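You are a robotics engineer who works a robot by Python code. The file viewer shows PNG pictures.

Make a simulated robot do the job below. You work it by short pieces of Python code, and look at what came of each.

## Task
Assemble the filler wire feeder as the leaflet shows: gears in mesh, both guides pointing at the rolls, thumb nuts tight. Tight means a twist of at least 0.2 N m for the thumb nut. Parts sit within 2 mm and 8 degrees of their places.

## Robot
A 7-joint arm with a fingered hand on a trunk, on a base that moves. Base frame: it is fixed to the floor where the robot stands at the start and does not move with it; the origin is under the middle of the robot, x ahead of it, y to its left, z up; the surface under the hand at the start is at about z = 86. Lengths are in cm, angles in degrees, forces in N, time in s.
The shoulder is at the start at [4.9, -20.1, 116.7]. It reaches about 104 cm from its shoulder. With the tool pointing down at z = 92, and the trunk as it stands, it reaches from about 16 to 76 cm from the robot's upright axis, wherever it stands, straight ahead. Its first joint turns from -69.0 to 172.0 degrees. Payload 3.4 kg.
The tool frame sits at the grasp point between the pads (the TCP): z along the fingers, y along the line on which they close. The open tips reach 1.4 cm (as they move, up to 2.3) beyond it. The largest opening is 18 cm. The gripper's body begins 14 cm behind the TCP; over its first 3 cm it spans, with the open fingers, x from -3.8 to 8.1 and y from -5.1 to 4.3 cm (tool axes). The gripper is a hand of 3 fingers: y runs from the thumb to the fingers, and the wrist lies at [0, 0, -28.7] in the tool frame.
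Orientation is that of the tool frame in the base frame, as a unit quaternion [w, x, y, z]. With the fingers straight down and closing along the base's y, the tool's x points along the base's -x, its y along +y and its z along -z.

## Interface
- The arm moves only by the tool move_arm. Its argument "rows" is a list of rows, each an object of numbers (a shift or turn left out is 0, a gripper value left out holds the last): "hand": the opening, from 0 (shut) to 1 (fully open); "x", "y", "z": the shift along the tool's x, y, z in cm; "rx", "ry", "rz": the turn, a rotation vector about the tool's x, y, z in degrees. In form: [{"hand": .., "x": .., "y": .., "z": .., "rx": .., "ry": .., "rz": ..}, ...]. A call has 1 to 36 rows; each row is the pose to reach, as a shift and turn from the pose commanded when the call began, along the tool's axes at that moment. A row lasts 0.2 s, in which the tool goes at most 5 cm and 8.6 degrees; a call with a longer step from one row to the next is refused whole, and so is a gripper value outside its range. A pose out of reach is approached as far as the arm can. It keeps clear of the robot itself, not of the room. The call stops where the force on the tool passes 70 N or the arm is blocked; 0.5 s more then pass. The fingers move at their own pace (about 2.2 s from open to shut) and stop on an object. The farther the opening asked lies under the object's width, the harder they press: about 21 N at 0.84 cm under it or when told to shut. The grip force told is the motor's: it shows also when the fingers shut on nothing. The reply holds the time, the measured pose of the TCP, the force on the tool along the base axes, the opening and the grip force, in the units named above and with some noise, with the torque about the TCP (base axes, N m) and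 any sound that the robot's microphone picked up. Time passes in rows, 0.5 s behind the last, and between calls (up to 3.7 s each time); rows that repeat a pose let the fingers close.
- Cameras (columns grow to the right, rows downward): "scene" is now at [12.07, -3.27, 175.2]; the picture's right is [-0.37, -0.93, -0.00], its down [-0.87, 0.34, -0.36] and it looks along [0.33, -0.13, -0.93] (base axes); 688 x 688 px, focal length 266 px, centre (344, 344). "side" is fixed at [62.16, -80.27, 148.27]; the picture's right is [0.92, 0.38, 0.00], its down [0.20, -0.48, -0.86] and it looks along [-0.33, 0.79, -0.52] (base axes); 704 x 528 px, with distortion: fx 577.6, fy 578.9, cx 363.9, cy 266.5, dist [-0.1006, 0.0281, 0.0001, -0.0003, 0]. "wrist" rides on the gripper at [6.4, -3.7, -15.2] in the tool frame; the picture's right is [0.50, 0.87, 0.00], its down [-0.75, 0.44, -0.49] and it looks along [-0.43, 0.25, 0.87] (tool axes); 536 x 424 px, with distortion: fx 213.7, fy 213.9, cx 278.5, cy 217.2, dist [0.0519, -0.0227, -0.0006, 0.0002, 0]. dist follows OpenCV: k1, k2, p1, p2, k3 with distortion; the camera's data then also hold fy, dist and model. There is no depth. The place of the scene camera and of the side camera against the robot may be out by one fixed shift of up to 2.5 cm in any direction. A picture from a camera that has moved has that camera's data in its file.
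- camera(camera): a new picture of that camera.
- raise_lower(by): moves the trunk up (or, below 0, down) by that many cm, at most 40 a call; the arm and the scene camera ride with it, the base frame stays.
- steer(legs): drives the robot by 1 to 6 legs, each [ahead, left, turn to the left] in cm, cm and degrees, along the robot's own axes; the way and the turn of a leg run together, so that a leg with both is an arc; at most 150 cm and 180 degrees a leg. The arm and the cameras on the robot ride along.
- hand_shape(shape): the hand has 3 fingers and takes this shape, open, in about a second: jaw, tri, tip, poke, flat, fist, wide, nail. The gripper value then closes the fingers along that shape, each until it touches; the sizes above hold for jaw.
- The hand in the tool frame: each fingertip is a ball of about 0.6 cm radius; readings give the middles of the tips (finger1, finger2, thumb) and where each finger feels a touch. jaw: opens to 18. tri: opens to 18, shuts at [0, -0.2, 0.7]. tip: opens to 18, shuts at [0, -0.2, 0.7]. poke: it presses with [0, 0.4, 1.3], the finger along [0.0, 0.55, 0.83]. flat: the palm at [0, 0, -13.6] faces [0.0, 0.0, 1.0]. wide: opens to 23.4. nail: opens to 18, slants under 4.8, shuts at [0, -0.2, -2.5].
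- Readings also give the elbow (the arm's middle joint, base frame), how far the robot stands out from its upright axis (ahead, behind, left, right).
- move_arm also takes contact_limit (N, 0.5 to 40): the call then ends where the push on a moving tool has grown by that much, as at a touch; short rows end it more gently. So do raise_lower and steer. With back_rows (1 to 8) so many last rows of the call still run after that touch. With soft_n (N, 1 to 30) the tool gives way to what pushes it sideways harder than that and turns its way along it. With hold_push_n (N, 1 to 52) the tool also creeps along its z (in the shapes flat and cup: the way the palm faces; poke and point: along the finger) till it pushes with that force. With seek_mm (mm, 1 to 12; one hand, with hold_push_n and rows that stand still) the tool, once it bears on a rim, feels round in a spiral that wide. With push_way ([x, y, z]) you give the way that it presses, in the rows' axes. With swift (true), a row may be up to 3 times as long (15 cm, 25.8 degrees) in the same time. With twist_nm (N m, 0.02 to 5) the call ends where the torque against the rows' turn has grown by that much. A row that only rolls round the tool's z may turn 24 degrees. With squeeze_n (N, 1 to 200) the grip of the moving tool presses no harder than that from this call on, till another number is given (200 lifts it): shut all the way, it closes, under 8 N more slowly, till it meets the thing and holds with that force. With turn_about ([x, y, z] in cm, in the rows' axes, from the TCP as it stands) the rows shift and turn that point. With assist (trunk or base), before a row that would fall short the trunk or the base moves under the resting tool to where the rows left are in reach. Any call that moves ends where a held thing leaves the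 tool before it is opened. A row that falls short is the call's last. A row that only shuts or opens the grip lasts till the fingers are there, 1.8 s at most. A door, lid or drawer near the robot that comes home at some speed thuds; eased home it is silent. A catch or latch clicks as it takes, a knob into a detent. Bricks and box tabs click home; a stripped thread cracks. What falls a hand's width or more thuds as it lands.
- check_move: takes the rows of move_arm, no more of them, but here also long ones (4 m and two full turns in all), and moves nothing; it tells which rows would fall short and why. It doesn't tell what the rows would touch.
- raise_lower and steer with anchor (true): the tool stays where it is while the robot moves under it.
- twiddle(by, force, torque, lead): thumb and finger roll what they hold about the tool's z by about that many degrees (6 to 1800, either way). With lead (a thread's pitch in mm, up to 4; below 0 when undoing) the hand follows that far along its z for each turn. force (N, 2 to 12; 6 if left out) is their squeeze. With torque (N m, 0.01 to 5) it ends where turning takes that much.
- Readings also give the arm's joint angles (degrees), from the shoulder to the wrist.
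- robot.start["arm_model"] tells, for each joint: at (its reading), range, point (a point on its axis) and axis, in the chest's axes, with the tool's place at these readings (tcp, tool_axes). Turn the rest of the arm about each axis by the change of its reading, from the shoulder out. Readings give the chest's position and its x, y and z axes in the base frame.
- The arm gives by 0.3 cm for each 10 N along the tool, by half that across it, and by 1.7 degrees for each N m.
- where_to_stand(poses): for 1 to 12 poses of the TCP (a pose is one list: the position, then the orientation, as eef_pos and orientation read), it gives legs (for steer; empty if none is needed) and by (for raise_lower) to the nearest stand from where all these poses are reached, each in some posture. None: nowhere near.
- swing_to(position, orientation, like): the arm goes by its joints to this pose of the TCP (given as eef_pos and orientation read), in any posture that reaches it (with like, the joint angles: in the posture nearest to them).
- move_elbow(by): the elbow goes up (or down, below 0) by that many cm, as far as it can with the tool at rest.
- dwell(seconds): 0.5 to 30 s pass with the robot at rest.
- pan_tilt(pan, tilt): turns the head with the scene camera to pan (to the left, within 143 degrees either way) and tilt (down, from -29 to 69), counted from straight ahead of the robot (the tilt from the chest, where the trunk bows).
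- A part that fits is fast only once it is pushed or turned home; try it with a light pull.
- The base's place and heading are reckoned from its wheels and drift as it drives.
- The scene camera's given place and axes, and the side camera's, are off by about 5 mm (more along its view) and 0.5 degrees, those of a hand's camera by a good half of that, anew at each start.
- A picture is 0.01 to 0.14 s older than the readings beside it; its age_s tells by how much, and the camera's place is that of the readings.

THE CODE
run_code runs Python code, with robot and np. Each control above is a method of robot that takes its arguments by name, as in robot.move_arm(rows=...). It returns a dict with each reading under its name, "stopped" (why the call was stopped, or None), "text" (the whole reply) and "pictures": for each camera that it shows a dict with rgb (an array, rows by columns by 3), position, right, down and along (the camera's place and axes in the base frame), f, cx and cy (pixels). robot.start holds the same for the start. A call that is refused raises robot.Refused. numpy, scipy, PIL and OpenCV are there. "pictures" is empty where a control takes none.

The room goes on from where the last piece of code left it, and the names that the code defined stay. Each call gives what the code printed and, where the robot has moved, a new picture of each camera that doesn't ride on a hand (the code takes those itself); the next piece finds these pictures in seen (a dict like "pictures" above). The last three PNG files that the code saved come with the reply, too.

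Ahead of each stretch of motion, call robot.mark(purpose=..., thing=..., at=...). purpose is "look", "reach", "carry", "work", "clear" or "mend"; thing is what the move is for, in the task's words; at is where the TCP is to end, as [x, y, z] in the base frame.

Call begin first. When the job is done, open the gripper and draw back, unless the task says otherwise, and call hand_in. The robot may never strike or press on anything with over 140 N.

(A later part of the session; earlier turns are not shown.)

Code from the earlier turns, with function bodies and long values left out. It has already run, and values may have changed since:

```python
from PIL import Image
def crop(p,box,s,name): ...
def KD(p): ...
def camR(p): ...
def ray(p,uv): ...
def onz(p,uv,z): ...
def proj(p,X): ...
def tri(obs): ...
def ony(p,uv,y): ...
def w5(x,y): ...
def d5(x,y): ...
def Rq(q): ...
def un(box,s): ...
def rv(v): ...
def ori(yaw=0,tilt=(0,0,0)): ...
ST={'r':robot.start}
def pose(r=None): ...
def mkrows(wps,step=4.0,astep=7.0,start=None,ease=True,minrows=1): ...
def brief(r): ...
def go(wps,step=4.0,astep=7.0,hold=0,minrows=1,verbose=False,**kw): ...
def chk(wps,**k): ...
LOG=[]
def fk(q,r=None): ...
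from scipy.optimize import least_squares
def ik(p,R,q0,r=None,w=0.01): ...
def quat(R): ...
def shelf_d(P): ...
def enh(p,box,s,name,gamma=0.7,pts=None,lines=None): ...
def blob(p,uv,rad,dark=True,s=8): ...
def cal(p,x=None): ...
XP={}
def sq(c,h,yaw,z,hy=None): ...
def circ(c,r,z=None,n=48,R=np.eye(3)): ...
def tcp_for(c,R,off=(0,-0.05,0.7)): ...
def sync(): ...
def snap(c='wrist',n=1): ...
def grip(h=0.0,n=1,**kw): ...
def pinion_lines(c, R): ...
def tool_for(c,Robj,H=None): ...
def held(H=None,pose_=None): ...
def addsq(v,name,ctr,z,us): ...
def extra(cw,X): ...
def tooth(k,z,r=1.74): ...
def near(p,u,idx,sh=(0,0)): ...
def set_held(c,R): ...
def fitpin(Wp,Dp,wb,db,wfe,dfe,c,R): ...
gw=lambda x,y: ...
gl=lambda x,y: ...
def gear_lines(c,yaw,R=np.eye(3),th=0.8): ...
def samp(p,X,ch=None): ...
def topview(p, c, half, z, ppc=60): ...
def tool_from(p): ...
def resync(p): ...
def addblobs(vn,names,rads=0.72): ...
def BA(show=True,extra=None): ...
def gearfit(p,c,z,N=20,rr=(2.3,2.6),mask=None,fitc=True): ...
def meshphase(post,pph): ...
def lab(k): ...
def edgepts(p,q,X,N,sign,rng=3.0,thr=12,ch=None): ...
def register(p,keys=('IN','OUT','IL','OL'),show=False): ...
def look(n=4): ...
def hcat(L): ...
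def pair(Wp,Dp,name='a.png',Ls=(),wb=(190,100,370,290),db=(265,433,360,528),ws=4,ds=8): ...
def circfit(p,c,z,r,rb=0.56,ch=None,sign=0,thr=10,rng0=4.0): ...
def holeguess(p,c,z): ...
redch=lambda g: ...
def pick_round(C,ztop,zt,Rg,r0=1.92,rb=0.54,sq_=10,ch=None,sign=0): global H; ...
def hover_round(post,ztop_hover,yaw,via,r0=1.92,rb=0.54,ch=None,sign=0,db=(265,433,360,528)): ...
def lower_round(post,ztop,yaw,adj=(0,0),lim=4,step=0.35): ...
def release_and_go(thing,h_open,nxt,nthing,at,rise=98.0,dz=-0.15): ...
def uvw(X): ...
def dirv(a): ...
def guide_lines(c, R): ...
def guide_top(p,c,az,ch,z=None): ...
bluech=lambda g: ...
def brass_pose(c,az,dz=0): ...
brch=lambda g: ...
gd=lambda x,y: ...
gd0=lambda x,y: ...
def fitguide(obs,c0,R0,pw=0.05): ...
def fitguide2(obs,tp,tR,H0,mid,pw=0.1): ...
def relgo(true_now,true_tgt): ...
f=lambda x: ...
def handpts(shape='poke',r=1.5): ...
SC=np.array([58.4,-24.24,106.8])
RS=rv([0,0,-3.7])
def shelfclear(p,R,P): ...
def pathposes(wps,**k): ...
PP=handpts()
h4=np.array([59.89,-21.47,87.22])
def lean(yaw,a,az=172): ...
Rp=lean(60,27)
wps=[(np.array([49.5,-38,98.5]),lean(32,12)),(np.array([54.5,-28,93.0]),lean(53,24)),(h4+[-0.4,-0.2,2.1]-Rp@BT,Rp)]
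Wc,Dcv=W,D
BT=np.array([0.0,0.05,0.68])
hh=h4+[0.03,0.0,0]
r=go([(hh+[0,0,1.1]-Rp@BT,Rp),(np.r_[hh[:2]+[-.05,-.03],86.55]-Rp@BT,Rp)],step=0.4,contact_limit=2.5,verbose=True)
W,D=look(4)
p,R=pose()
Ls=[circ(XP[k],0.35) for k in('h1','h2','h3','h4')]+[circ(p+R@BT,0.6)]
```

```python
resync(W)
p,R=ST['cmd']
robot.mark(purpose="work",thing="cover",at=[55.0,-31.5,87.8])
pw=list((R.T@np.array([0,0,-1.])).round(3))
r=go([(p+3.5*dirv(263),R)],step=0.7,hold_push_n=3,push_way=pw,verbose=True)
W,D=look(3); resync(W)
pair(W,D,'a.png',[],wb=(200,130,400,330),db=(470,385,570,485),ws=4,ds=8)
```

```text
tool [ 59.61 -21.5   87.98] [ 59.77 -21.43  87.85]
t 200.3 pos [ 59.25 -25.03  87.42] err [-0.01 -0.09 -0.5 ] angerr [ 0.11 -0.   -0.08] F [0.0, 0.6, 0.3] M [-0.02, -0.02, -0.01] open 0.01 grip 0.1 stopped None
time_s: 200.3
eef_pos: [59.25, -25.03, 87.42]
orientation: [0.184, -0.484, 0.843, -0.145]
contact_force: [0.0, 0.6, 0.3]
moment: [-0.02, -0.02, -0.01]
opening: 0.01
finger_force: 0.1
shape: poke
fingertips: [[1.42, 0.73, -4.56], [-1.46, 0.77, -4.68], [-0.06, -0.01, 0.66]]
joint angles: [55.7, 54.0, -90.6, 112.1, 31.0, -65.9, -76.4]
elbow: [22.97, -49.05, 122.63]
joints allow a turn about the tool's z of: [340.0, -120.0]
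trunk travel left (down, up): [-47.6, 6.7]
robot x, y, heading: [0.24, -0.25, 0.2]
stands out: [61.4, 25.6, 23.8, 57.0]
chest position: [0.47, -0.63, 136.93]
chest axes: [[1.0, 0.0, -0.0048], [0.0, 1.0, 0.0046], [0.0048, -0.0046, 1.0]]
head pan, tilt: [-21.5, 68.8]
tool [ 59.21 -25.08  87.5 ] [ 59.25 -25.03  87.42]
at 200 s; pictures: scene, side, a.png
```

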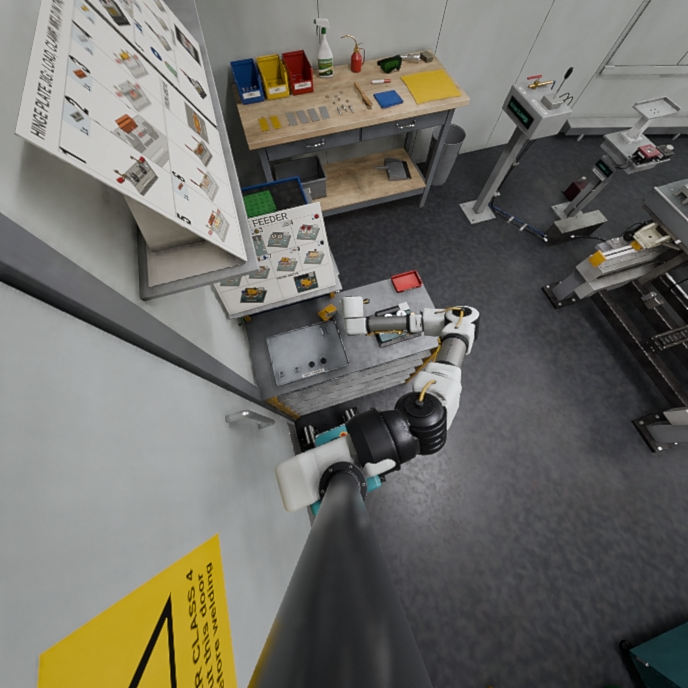

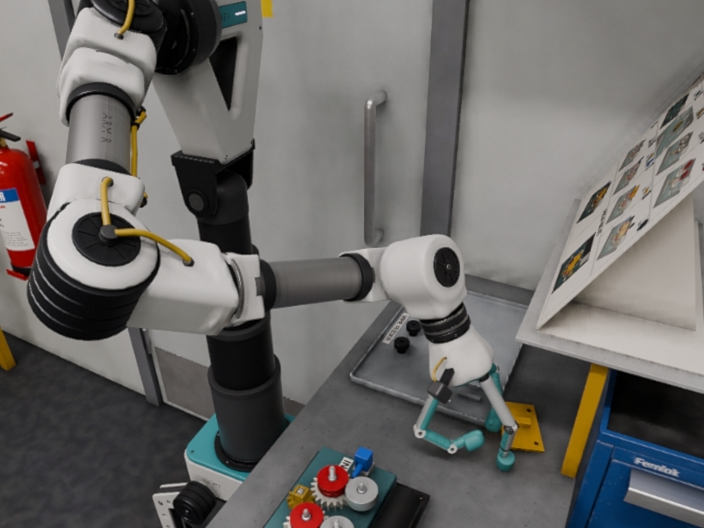

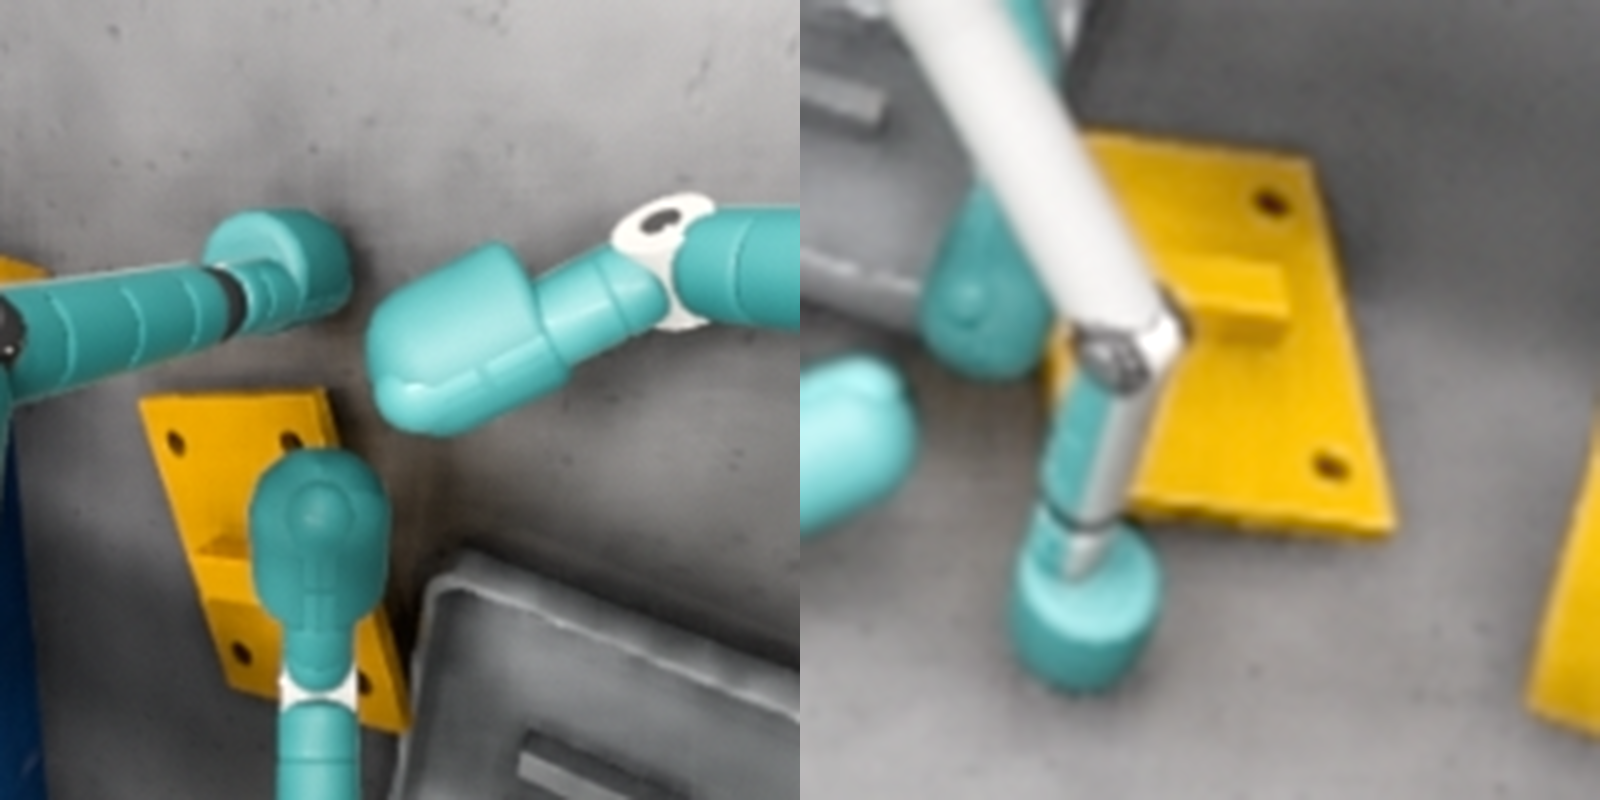

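```python
box=(220,215,320,325)
# cover model: x along the rib, y along the long side, origin at the middle of the top face
HX,HY=1.965,3.0
def cover_lines(c,R,t=0.4):
    L=[sq([0,0],2.8,0,0,4.05),sq([0,0],2.8,0,-t,4.05),sq([0,0],1.2,0,0,0.4),sq([0,0],1.2,0,1.0,0.4)]+[circ([sx*HX,sy*HY,0],0.3) for sx in(1,-1) for sy in(1,-1)]
    return [c+l@R.T for l in L]
def frame_from_holes(h1,h2,h3,h4):
    c=(h1+h2+h3+h4)/4; x=(h2+h3-h1-h4); x/=np.linalg.norm(x); y=(h1+h2-h3-h4); y-=x*(x@y); y/=np.linalg.norm(y); return c,np.c_[x,y,np.cross(x,y)]
CC,CR=frame_from_holes(*[np.array(XP[k]) for k in('h1','h2','h3','h4')]); print(CC,CR)
Image.fromarray(hcat([enh(W,box,7,None,gamma=1,lines=[proj(cal(W),l) for l in cover_lines(CC,CR)]),enh(Wc,(235,165,335,275),7,None,gamma=1,lines=[proj(cal(Wc),l) for l in cover_lines(CC,CR)])])).save('a.png')
Image.fromarray(hcat([enh(p_,(485,392,555,462),11,None,gamma=1,lines=[proj(cal(p_),l) for l in cover_lines(CC,CR)]) for p_ in (D,[q for q in LOG if q['cam']=='side'][-4])])).save('b.png')
```

```text
[ 60.65 -17.96  87.13] [[ 0.92 -0.35  0.17]
 [ 0.36  0.93 -0.01]
 [-0.15  0.07  0.99]]
at 200 s; pictures: a.png, b.png
```

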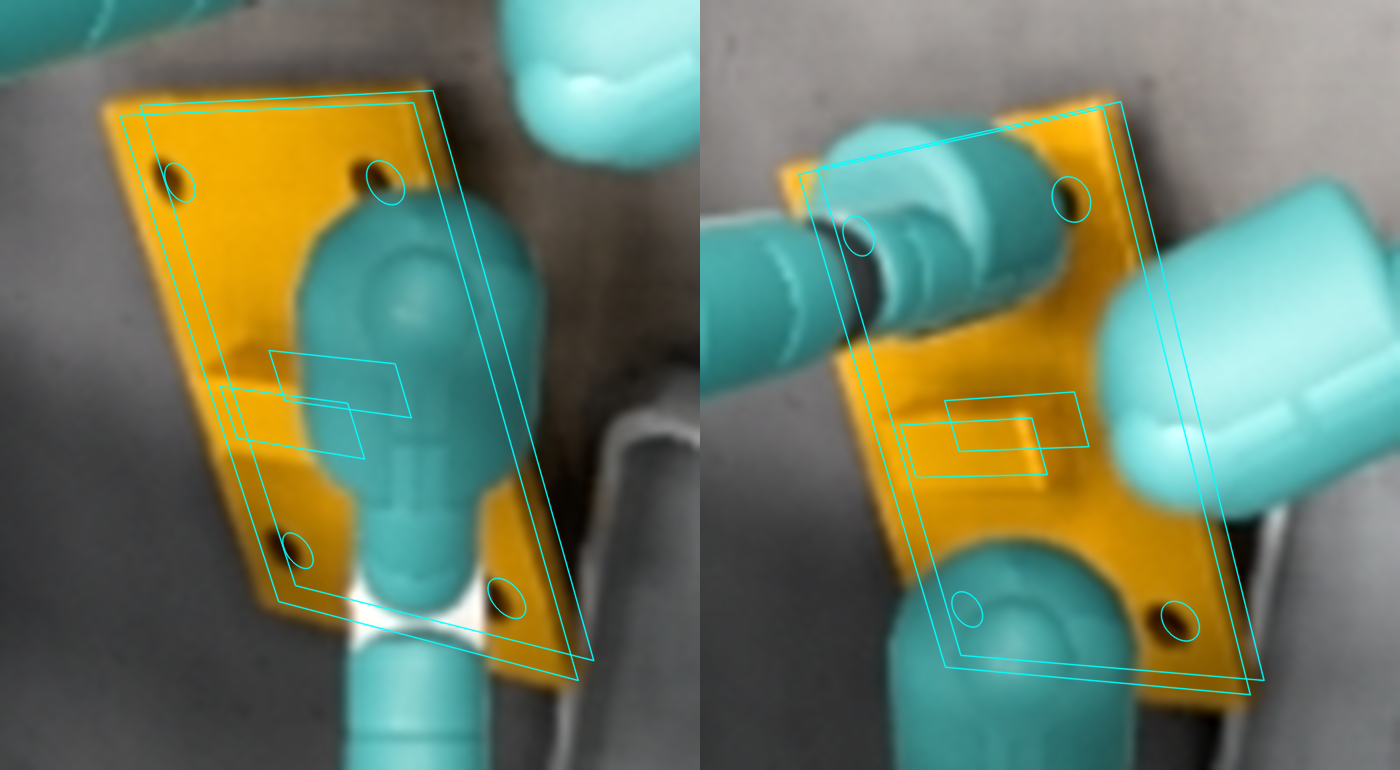

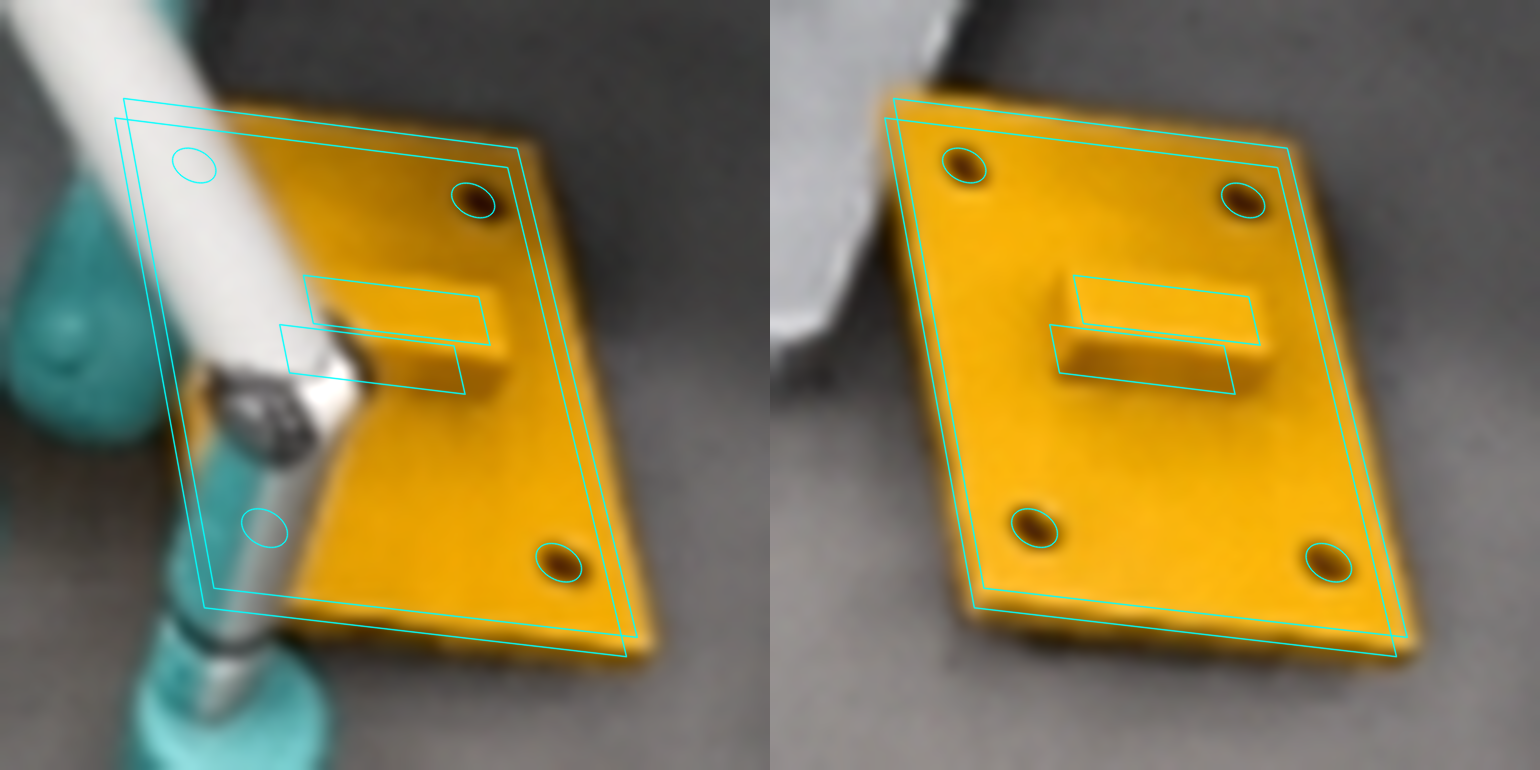

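```python
Rp=lean(60,28); CC=CC+[0.08,0,0]
S0=CC+2.35*dirv(111)+0.15*dirv(21); S0[2]=88.3
b=lambda x:np.array(x,float)-Rp@BT
robot.mark(purpose="mend",thing="cover",at=list(b(S0).round(1)))
wps=[(b([59.4,-24.6,88.9]),Rp),(b([59.2,-20.5,89.6]),Rp),(b([59.6,-16.6,89.6]),Rp),(b(S0+[-.05,0,0.8]),Rp)]
print([round(float(shelfclear(p,R,PP)),1) for p,R in pathposes(wps,step=2)],shelfclear(b(S0+3.3*dirv(290)),Rp,PP))
r=go(wps,step=2.0)
robot.mark(purpose="work",thing="cover",at=[56.0,-29.0,87.9])
S1=S0+3.3*dirv(290); S1[2]=88.2
r=go([(b(S0),Rp),(b(S1),Rp)],step=0.5,contact_limit=4,verbose=True)
W,D=look(3); resync(W)
pair(W,D,'a.png',[circ(ST['cmd'][0]+Rp@BT,0.6)],wb=(200,110,400,310),db=(470,385,570,485),ws=4,ds=8)
```

```text
[2.9, 2.6, 2.6, 2.7, 2.6, 2.5, 2.5] 1.666680663872334
t 202.1 pos [ 59.79 -15.74  89.74] err [ 0.09 -0.05  0.02] angerr [0.18 0.08 0.15] F [0.2, -0.2, -0.2] M [-0.03, 0.02, 0.03] open 0.01 grip 0.0 stopped None
t 204.5 pos [ 60.92 -18.64  88.9 ] err [0.04 0.15 0.08] angerr [ 0.14 -0.07  0.14] F [-0.2, -0.5, -0.2] M [-0.02, 0.01, -0.01] open 0.01 grip 0.1 stopped None
time_s: 204.5
eef_pos: [60.92, -18.64, 88.9]
orientation: [0.192, -0.486, 0.84, -0.148]
contact_force: [-0.2, -0.5, -0.2]
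moment: [-0.02, 0.01, -0.01]
opening: 0.01
finger_force: 0.1
shape: poke
fingertips: [[1.42, 0.73, -4.56], [-1.46, 0.77, -4.68], [0.04, 0.11, 0.78]]
joint angles: [56.8, 46.2, -89.6, 110.7, 30.6, -71.6, -74.0]
elbow: [26.26, -45.66, 121.25]
joints allow a turn about the tool's z of: [330.0, -130.0]
trunk travel left (down, up): [-47.6, 6.7]
robot x, y, heading: [0.24, -0.25, 0.2]
stands out: [62.9, 25.6, 23.8, 53.0]
chest position: [0.4, -0.48, 136.89]
chest axes: [[1.0, 0.0, -0.0049], [0.0, 1.0, 0.0041], [0.0049, -0.0041, 1.0]]
head pan, tilt: [-21.5, 68.8]
tool [ 60.95 -18.59  88.82] [ 60.92 -18.64  88.9 ]
at 205 s; pictures: scene, side, a.png
```

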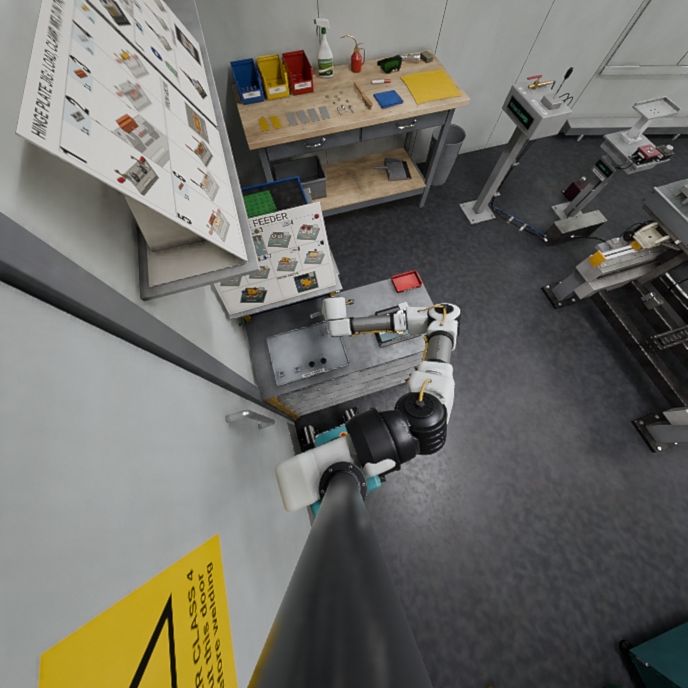

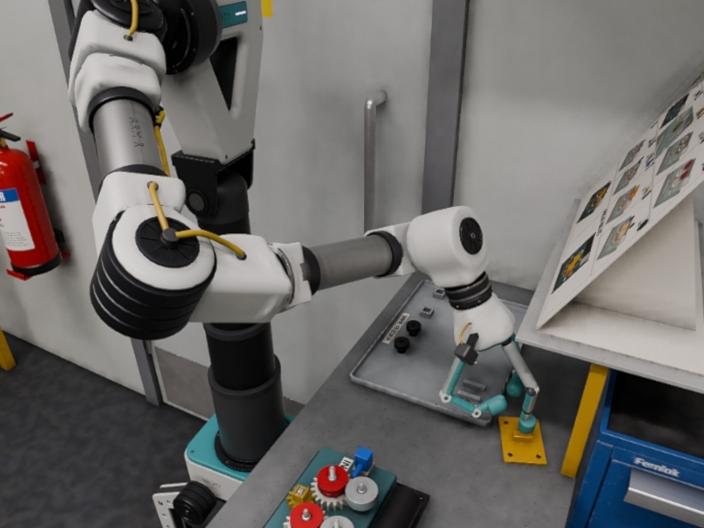

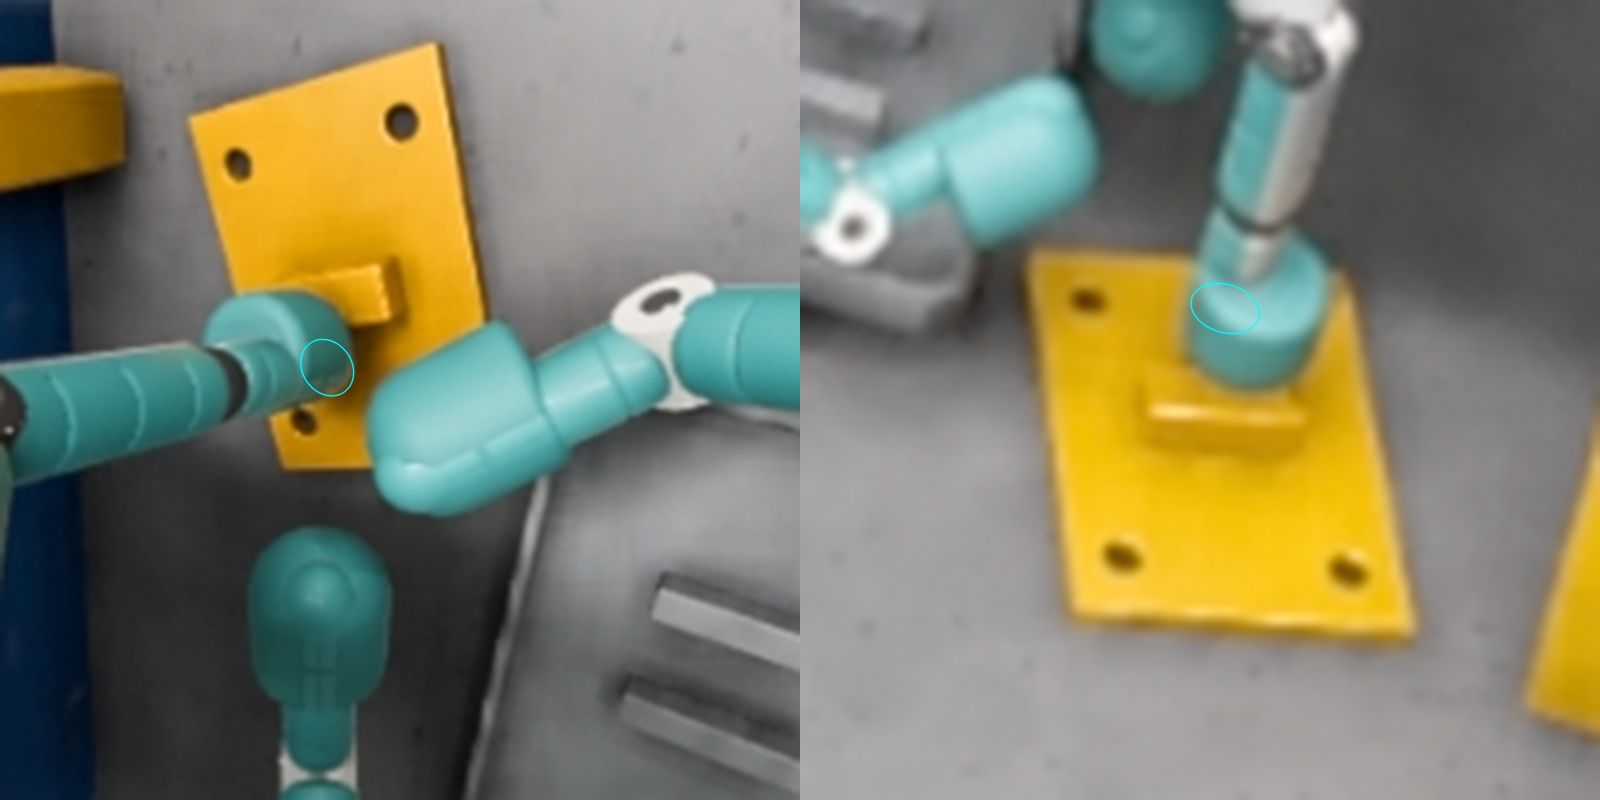

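```python
uw=un((200,110,400,310),4); ud=un((470,385,570,485),8)
Wk,Dk=W,D
# params: cx,cy,cz,az,a(half x),b(half y),ribx,riby,ribh
obs=[(W,'h',(-1,-1),uw(401,121)),(W,'h',(1,-1),uw(238,163)),(W,'h',(1,1),uw(304,421)),
(W,'c',(-1,-1),uw(436,42)),(W,'c',(1,-1),uw(189,119)),(W,'c',(1,1),uw(283,470)),
(W,'rt',(-1,-1),uw(380,266)),(W,'rt',(-1,1),uw(391,319)),(W,'rb',(-1,-1),uw(397,258)),
(D,'h',(-1,1),ud(287,300)),(D,'h',(-1,-1),ud(322,557)),(D,'h',(1,-1),ud(549,571)),
(D,'c',(-1,1),ud(229,254)),(D,'c',(1,-1),ud(615,625)),(D,'c',(-1,-1),ud(272,608)),(D,'rt',(-1,-1),ud(350,408)),(D,'rt',(1,-1),ud(503,419)),(D,'rt',(-1,1),ud(343,367)),(D,'rb',(1,-1),ud(500,455))]
def cpt(x,k,s):
    l={'h':[s[0]*HX,s[1]*HY,0],'c':[s[0]*x[4],s[1]*x[5],0],'rt':[s[0]*x[6],s[1]*x[7],x[8]],'rb':[s[0]*x[6],s[1]*x[7],0]}[k]
    return x[:3]+rv([0,0,x[3]])@np.array(l)
f=lambda x:np.r_[np.concatenate([(proj(cal(p_),cpt(x,k,s))[0]+(x[9:11] if p_ is D else 0)-np.array(uv))*(1 if k=='h' else .6) for p_,k,s,uv in obs]),x[9:11]/2]
x=least_squares(f,[61.3,-20,86.3,20,2.9,4.2,1.35,.47,1,0,0]).x; print(x); print(np.round(f(x),1))
CD=dict(a=x[4],b=x[5],rx=x[6],ry=x[7],rh=x[8])
def cover_lines(c,R,t=0.4):
    L=[sq([0,0],CD['a'],0,0,CD['b']),sq([0,0],CD['rx'],0,0,CD['ry']),sq([0,0],CD['rx'],0,CD['rh'],CD['ry'])]+[circ([sx*HX,sy*HY,0],0.33) for sx in(1,-1) for sy in(1,-1)]
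    return [c+l@R.T for l in L]
CC=x[:3].copy(); caz=x[3]
p,R=ST['cmd']; print('ball in cover frame',rv([0,0,-caz])@(p+R@BT-CC))
pair(W,D,'a.png',cover_lines(CC,rv([0,0,caz])),wb=(230,110,360,240),db=(485,400,565,480),ws=6,ds=10)
```

```text
[ 61.67 -19.74  86.41  16.73   2.9    4.16   1.35   0.51   1.    -1.01   0.18]
[ 0.3  0.  -0.2  0.3 -0.   0.3  0.  -0.  -0.1 -0.1  0.  -0.4 -0.1  0.1 -0.1 -0.4  0.4 -0.4  0.   0.  -0.  -0.1  0.2  0.   0.1 -0.3  0.   0.2  0.1
 -0.2  0.1  0.1  0.1  0.   0.1 -0.1 -0.4  0.2 -0.5  0.1]
ball in cover frame [-0.12  1.19  1.83]
at 205 s; pictures: a.png
```

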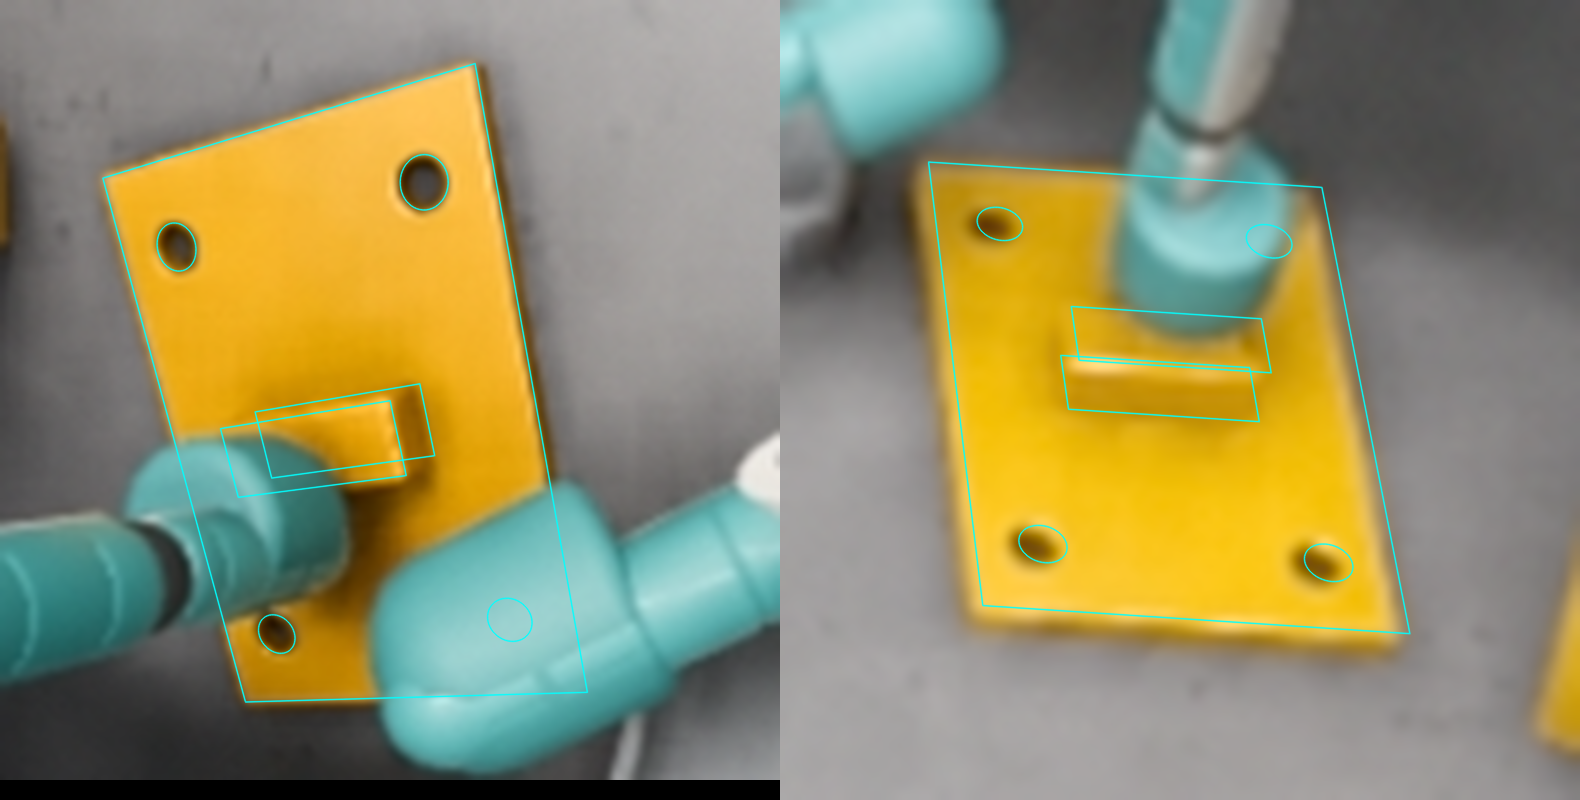

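```python
Rc=rv([0,0,caz])
A0=CC+Rc@[0.55,2.0,1.6]; A1=CC+Rc@[0.72,2.0,0.97]; A2=A1+11.2*dirv(257)
wps=[(b(A0),Rp),(b(A1),Rp),(b(A2),Rp)]
print([round(float(shelfclear(p,R,PP)),1) for p,R in pathposes(wps,step=0.5)])
robot.mark(purpose="work",thing="cover",at=list(b(A2).round(1)))
r=go(wps,step=0.5,contact_limit=4,verbose=True)
W,D=look(3); resync(W)
pair(W,D,'a.png',[circ(ST['cmd'][0]+Rp@BT,0.6)],wb=(200,110,400,310),db=(450,428,550,528),ws=4,ds=8)
```

```text
[1.6, 1.6, 1.6, 1.6, 1.7, 1.8, 1.8, 1.9, 2.0, 2.1, 2.1, 2.2, 2.3, 2.4, 2.5, 2.5, 2.6, 2.7, 2.8, 2.8, 3.0, 3.2, 3.4, 3.5, 3.7, 3.9, 4.1]
t 210.5 pos [ 58.89 -28.49  87.91] err [-0.1   0.02 -0.09] angerr [-0.29  0.22  0.13] F [-0.4, -1.6, 0.1] M [0.02, -0.01, 0.01] open 0.01 grip 0.1 stopped None
time_s: 210.5
eef_pos: [58.89, -28.49, 87.91]
orientation: [0.188, -0.487, 0.84, -0.15]
contact_force: [-0.4, -1.6, 0.1]
moment: [0.02, -0.01, 0.01]
opening: 0.01
finger_force: 0.1
shape: poke
fingertips: [[1.42, 0.73, -4.56], [-1.46, 0.77, -4.68], [0.05, 0.0, 0.77]]
joint angles: [55.2, 58.3, -90.1, 112.7, 30.8, -62.7, -78.6]
elbow: [20.71, -51.27, 123.92]
joints allow a turn about the tool's z of: [350.0, -120.0]
trunk travel left (down, up): [-47.6, 6.7]
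robot x, y, heading: [0.24, -0.25, 0.2]
stands out: [61.0, 25.6, 23.8, 58.9]
chest position: [0.48, -0.6, 136.99]
chest axes: [[1.0, 0.0, -0.0046], [0.0, 1.0, 0.0048], [0.0046, -0.0048, 1.0]]
head pan, tilt: [-21.5, 68.8]
tool [ 58.94 -28.54  87.98] [ 58.89 -28.49  87.91]
at 210 s; pictures: scene, side, a.png
```

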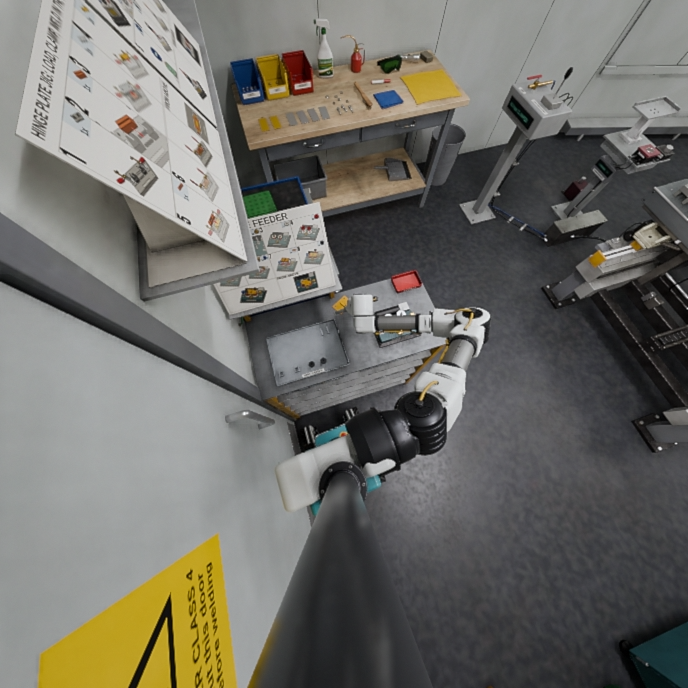

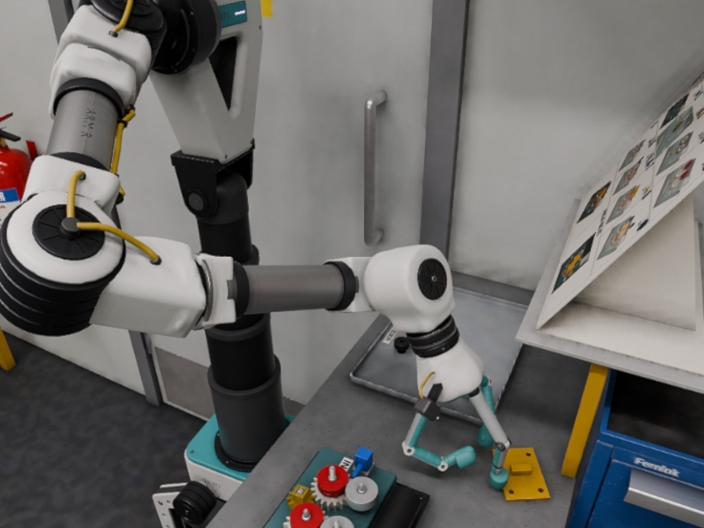

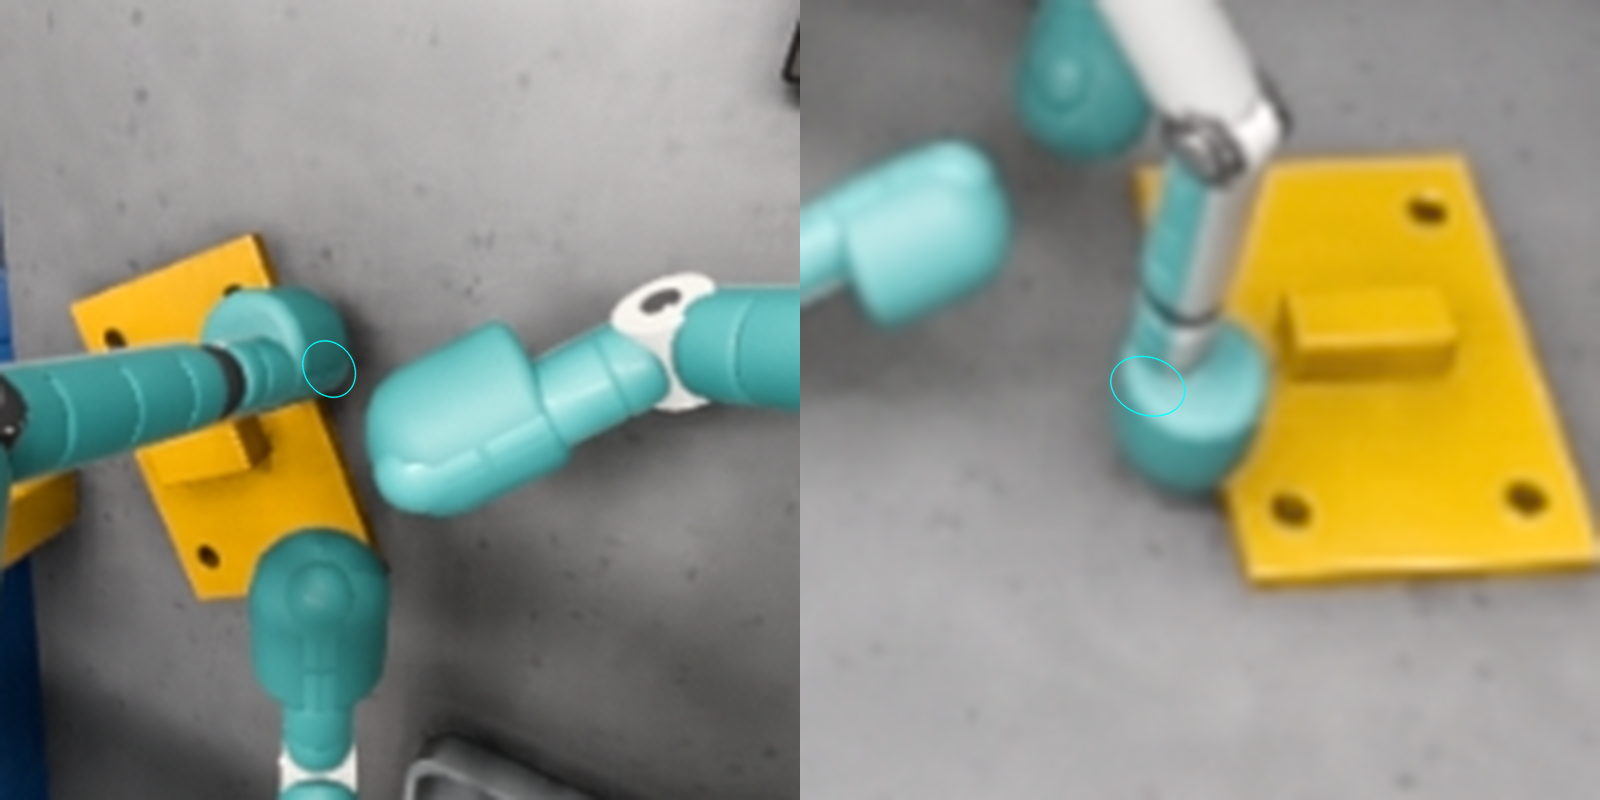

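```python
uw=un((200,110,400,310),4); ud=un((450,428,550,528),8)
def fitcover(obs,x0,D=None,tilt=False,pz=None):
    def P(x,k,s):
        l={'h':[s[0]*HX,s[1]*HY,0],'c':[s[0]*CD['a'],s[1]*CD['b'],0],'rt':[s[0]*CD['rx'],s[1]*CD['ry'],CD['rh']],'rb':[s[0]*CD['rx'],s[1]*CD['ry'],0]}[k]
        return x[:3]+rv([0,0,x[3]])@rv([x[6],x[7],0])@np.array(l)
    f=lambda x:np.r_[np.concatenate([(proj(cal(p_),P(x,k,s))[0]+(x[4:6] if p_['cam']=='side' else 0)-np.array(uv))*(1 if k=='h' else .6) for p_,k,s,uv in obs]),x[4:6]/2,x[6:8]*(0.05 if tilt else 20),0 if pz is None else (x[2]-pz)/0.3]
    x=least_squares(f,np.r_[x0,0,0,0,0]).x; print('cover',x,'res',np.round(f(x)[:-5],1)); return x[:3],rv([0,0,x[3]])@rv([x[6],x[7],0]),x[3]
obs=[(W,'h',(1,1),uw(207,556)),(W,'h',(1,-1),uw(114,341)),(W,'c',(-1,-1),uw(250,234)),(W,'c',(1,-1),uw(70,306)),(W,'c',(1,1),uw(199,601)),(W,'rt',(-1,1),uw(252,468)),(W,'rt',(1,1),uw(165,484)),
(D,'h',(1,1),ud(627,210)),(D,'h',(1,-1),ud(726,498)),(D,'h',(-1,-1),ud(491,509)),(D,'c',(1,1),ud(666,155)),(D,'c',(-1,-1),ud(450,573))]
CC,Rc,caz=fitcover(obs,[62,-26,86.4,25])
p,R=ST['cmd']; print('ball in cover frame',Rc.T@(p+R@BT-CC))
S=snap('scene',3)
crop(D,(540,330,704,528),5,'b.png'); crop(S,(300,250,380,330),12,'c.png')
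Image.fromarray(W['rgb']).resize((1072,848),Image.BICUBIC).save('a.png')
```

```text
cover [ 62.37 -25.82  86.54  24.79  -0.18   0.55  -0.     0.  ] res [ 0.2  0.3  0.1 -0.   0.1  0.1 -0.1 -0.  -0.1 -0.4 -0.2 -0.2 -0.1 -0.   0.2 -0.1  0.1 -0.1 -0.1  0.1 -0.2  0.  -0.  -0. ]
ball in cover frame [-4.03 -1.13  0.78]
at 210 s; pictures: b.png, c.png, a.png
```

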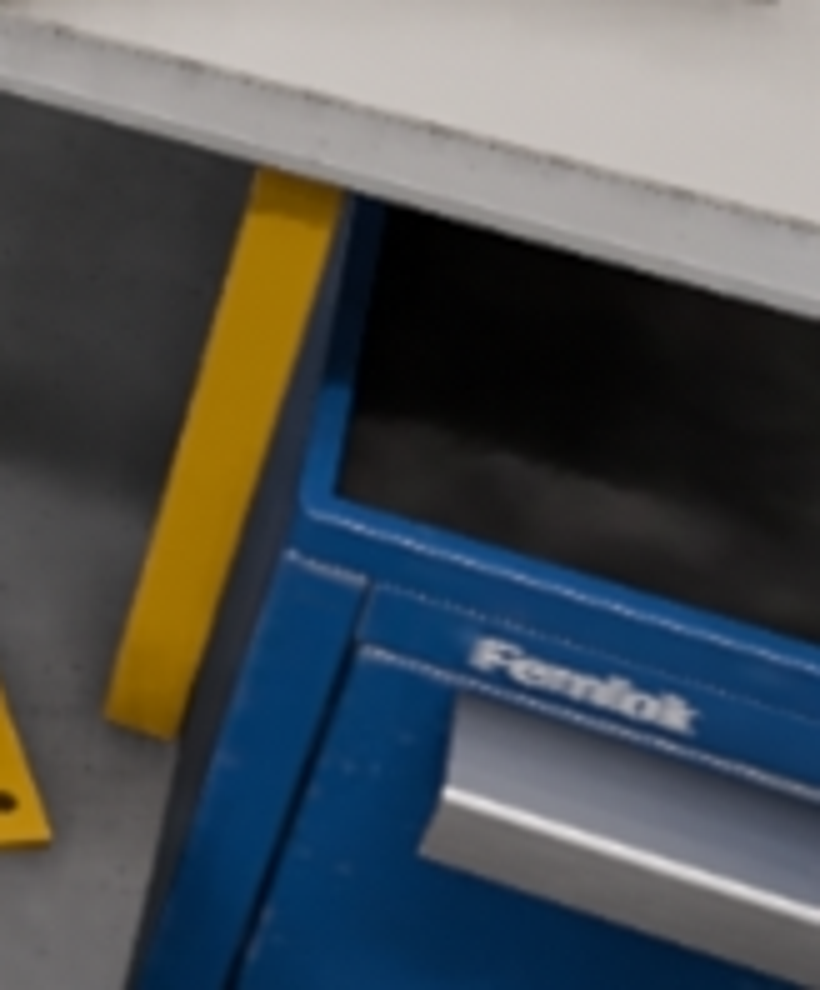

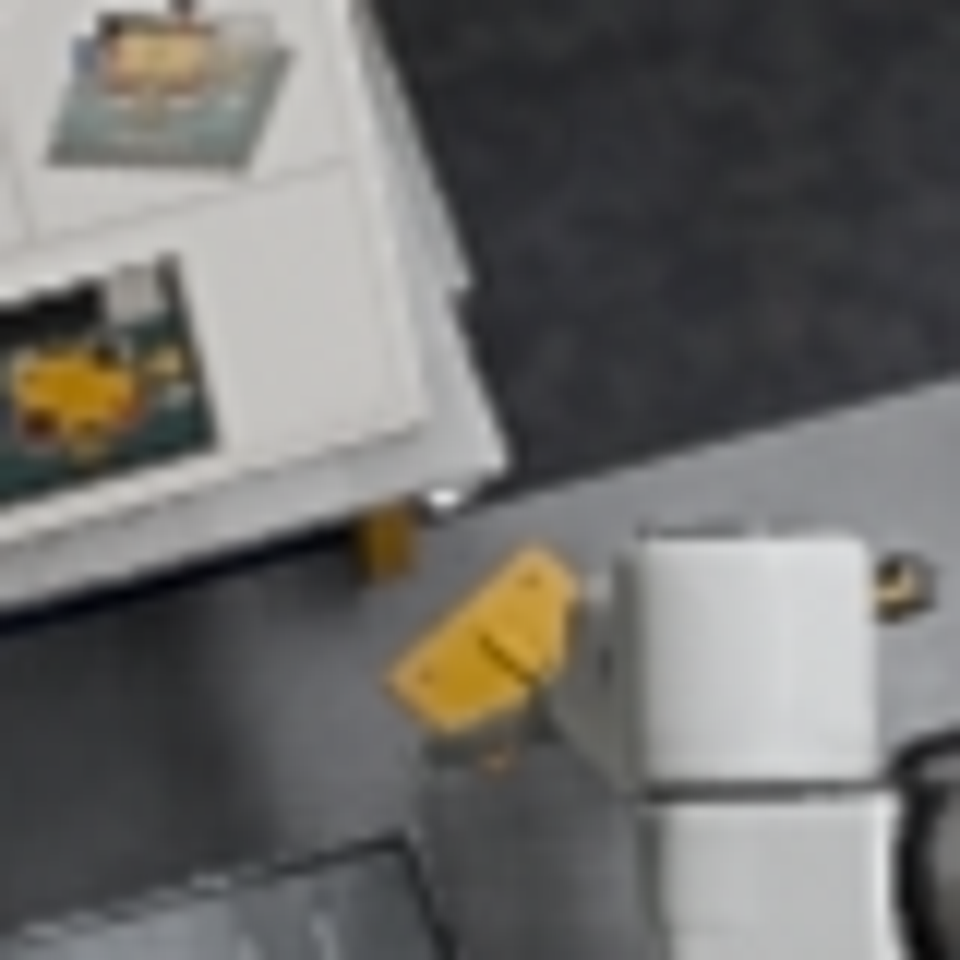

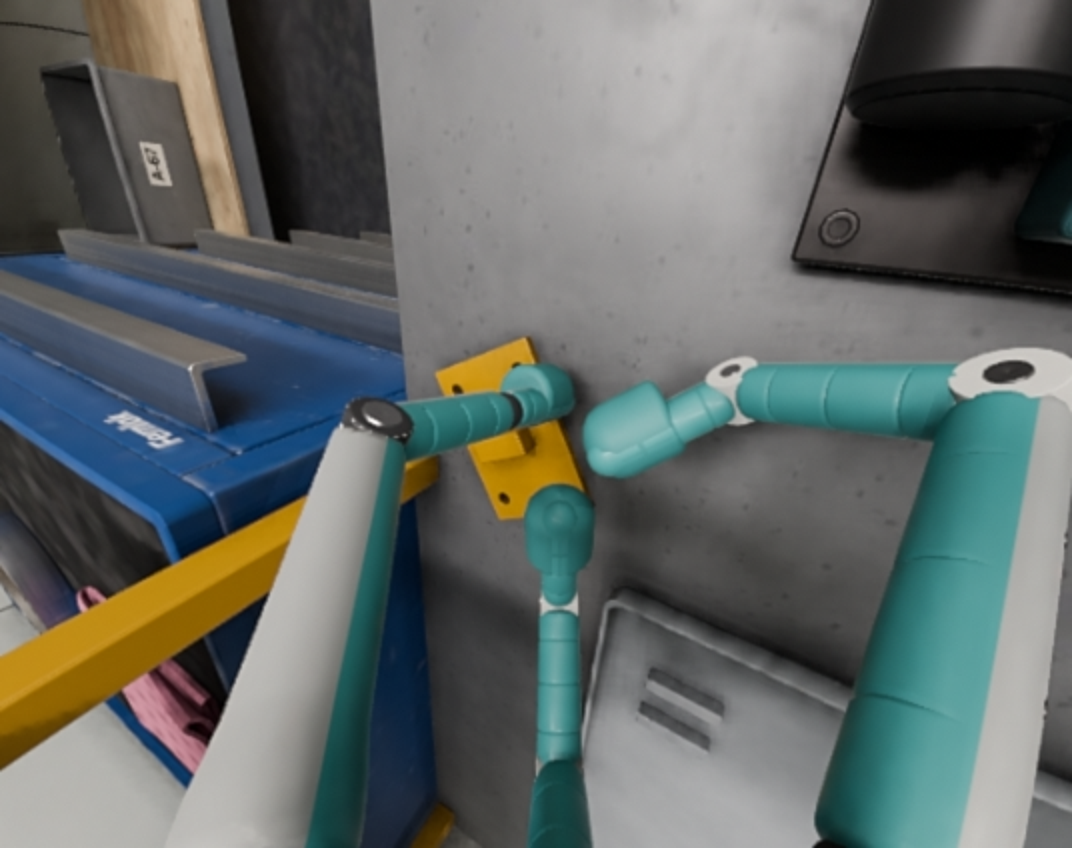

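```python
def cf(x,y,z): return np.r_[(CC+Rc@[x,y,0])[:2],z]
robot.mark(purpose="mend",thing="cover",at=list(b(cf(-0.3,2.6,87.45)).round(1)))
wps=[(b(cf(-3.8,0.4,88.0)),Rp),(b(cf(-2.4,2.4,88.0)),Rp),(b(cf(-0.3,2.65,87.6)),Rp)]
print([round(float(shelfclear(p,R,PP)),1) for p,R in pathposes(wps,step=1.6)])
r=go(wps,step=1.6)
robot.mark(purpose="work",thing="cover",at=list(b(cf(-0.3,-3.3,87.45)).round(1)))
wps=[(b(cf(-0.3,2.3,87.42)),Rp),(b(cf(-0.3,-3.3,87.42)),Rp)]
cl=[round(float(shelfclear(p,R,PP)),1) for p,R in pathposes(wps,step=0.5)]; print(cl)
if min(cl)>0.8:
    r=go(wps,step=0.5,contact_limit=4)
W,D=look(3); resync(W)
pair(W,D,'a.png',[circ(ST['cmd'][0]+Rp@BT,0.6)],wb=(200,110,400,310),db=(470,428,570,528),ws=4,ds=8)
```

```text
[3.9, 3.6, 3.2, 2.4, 1.9]
t 211.9 pos [ 60.65 -23.71  88.31] err [-0.06 -0.19  0.09] angerr [-0.05 -0.18  0.1 ] F [-0.1, -0.3, 0.2] M [0.02, -0.01, 0.02] open 0.01 grip 0.1 stopped None
[1.9, 1.7, 1.4, 1.2, 1.0, 1.0, 1.0, 0.9, 0.9, 1.2, 1.3, 1.3, 1.4]
t 215.1 pos [ 63.12 -28.87  88.17] err [-0.09  0.05  0.13] angerr [ 0.03 -0.3   0.02] F [0.3, 0.9, 0.6] M [-0.01, 0.04, -0.01] open 0.01 grip 0.0 stopped None
tool [ 63.19 -28.87  88.11] [ 63.12 -28.87  88.17]
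at 215 s; pictures: scene, side, a.png
```

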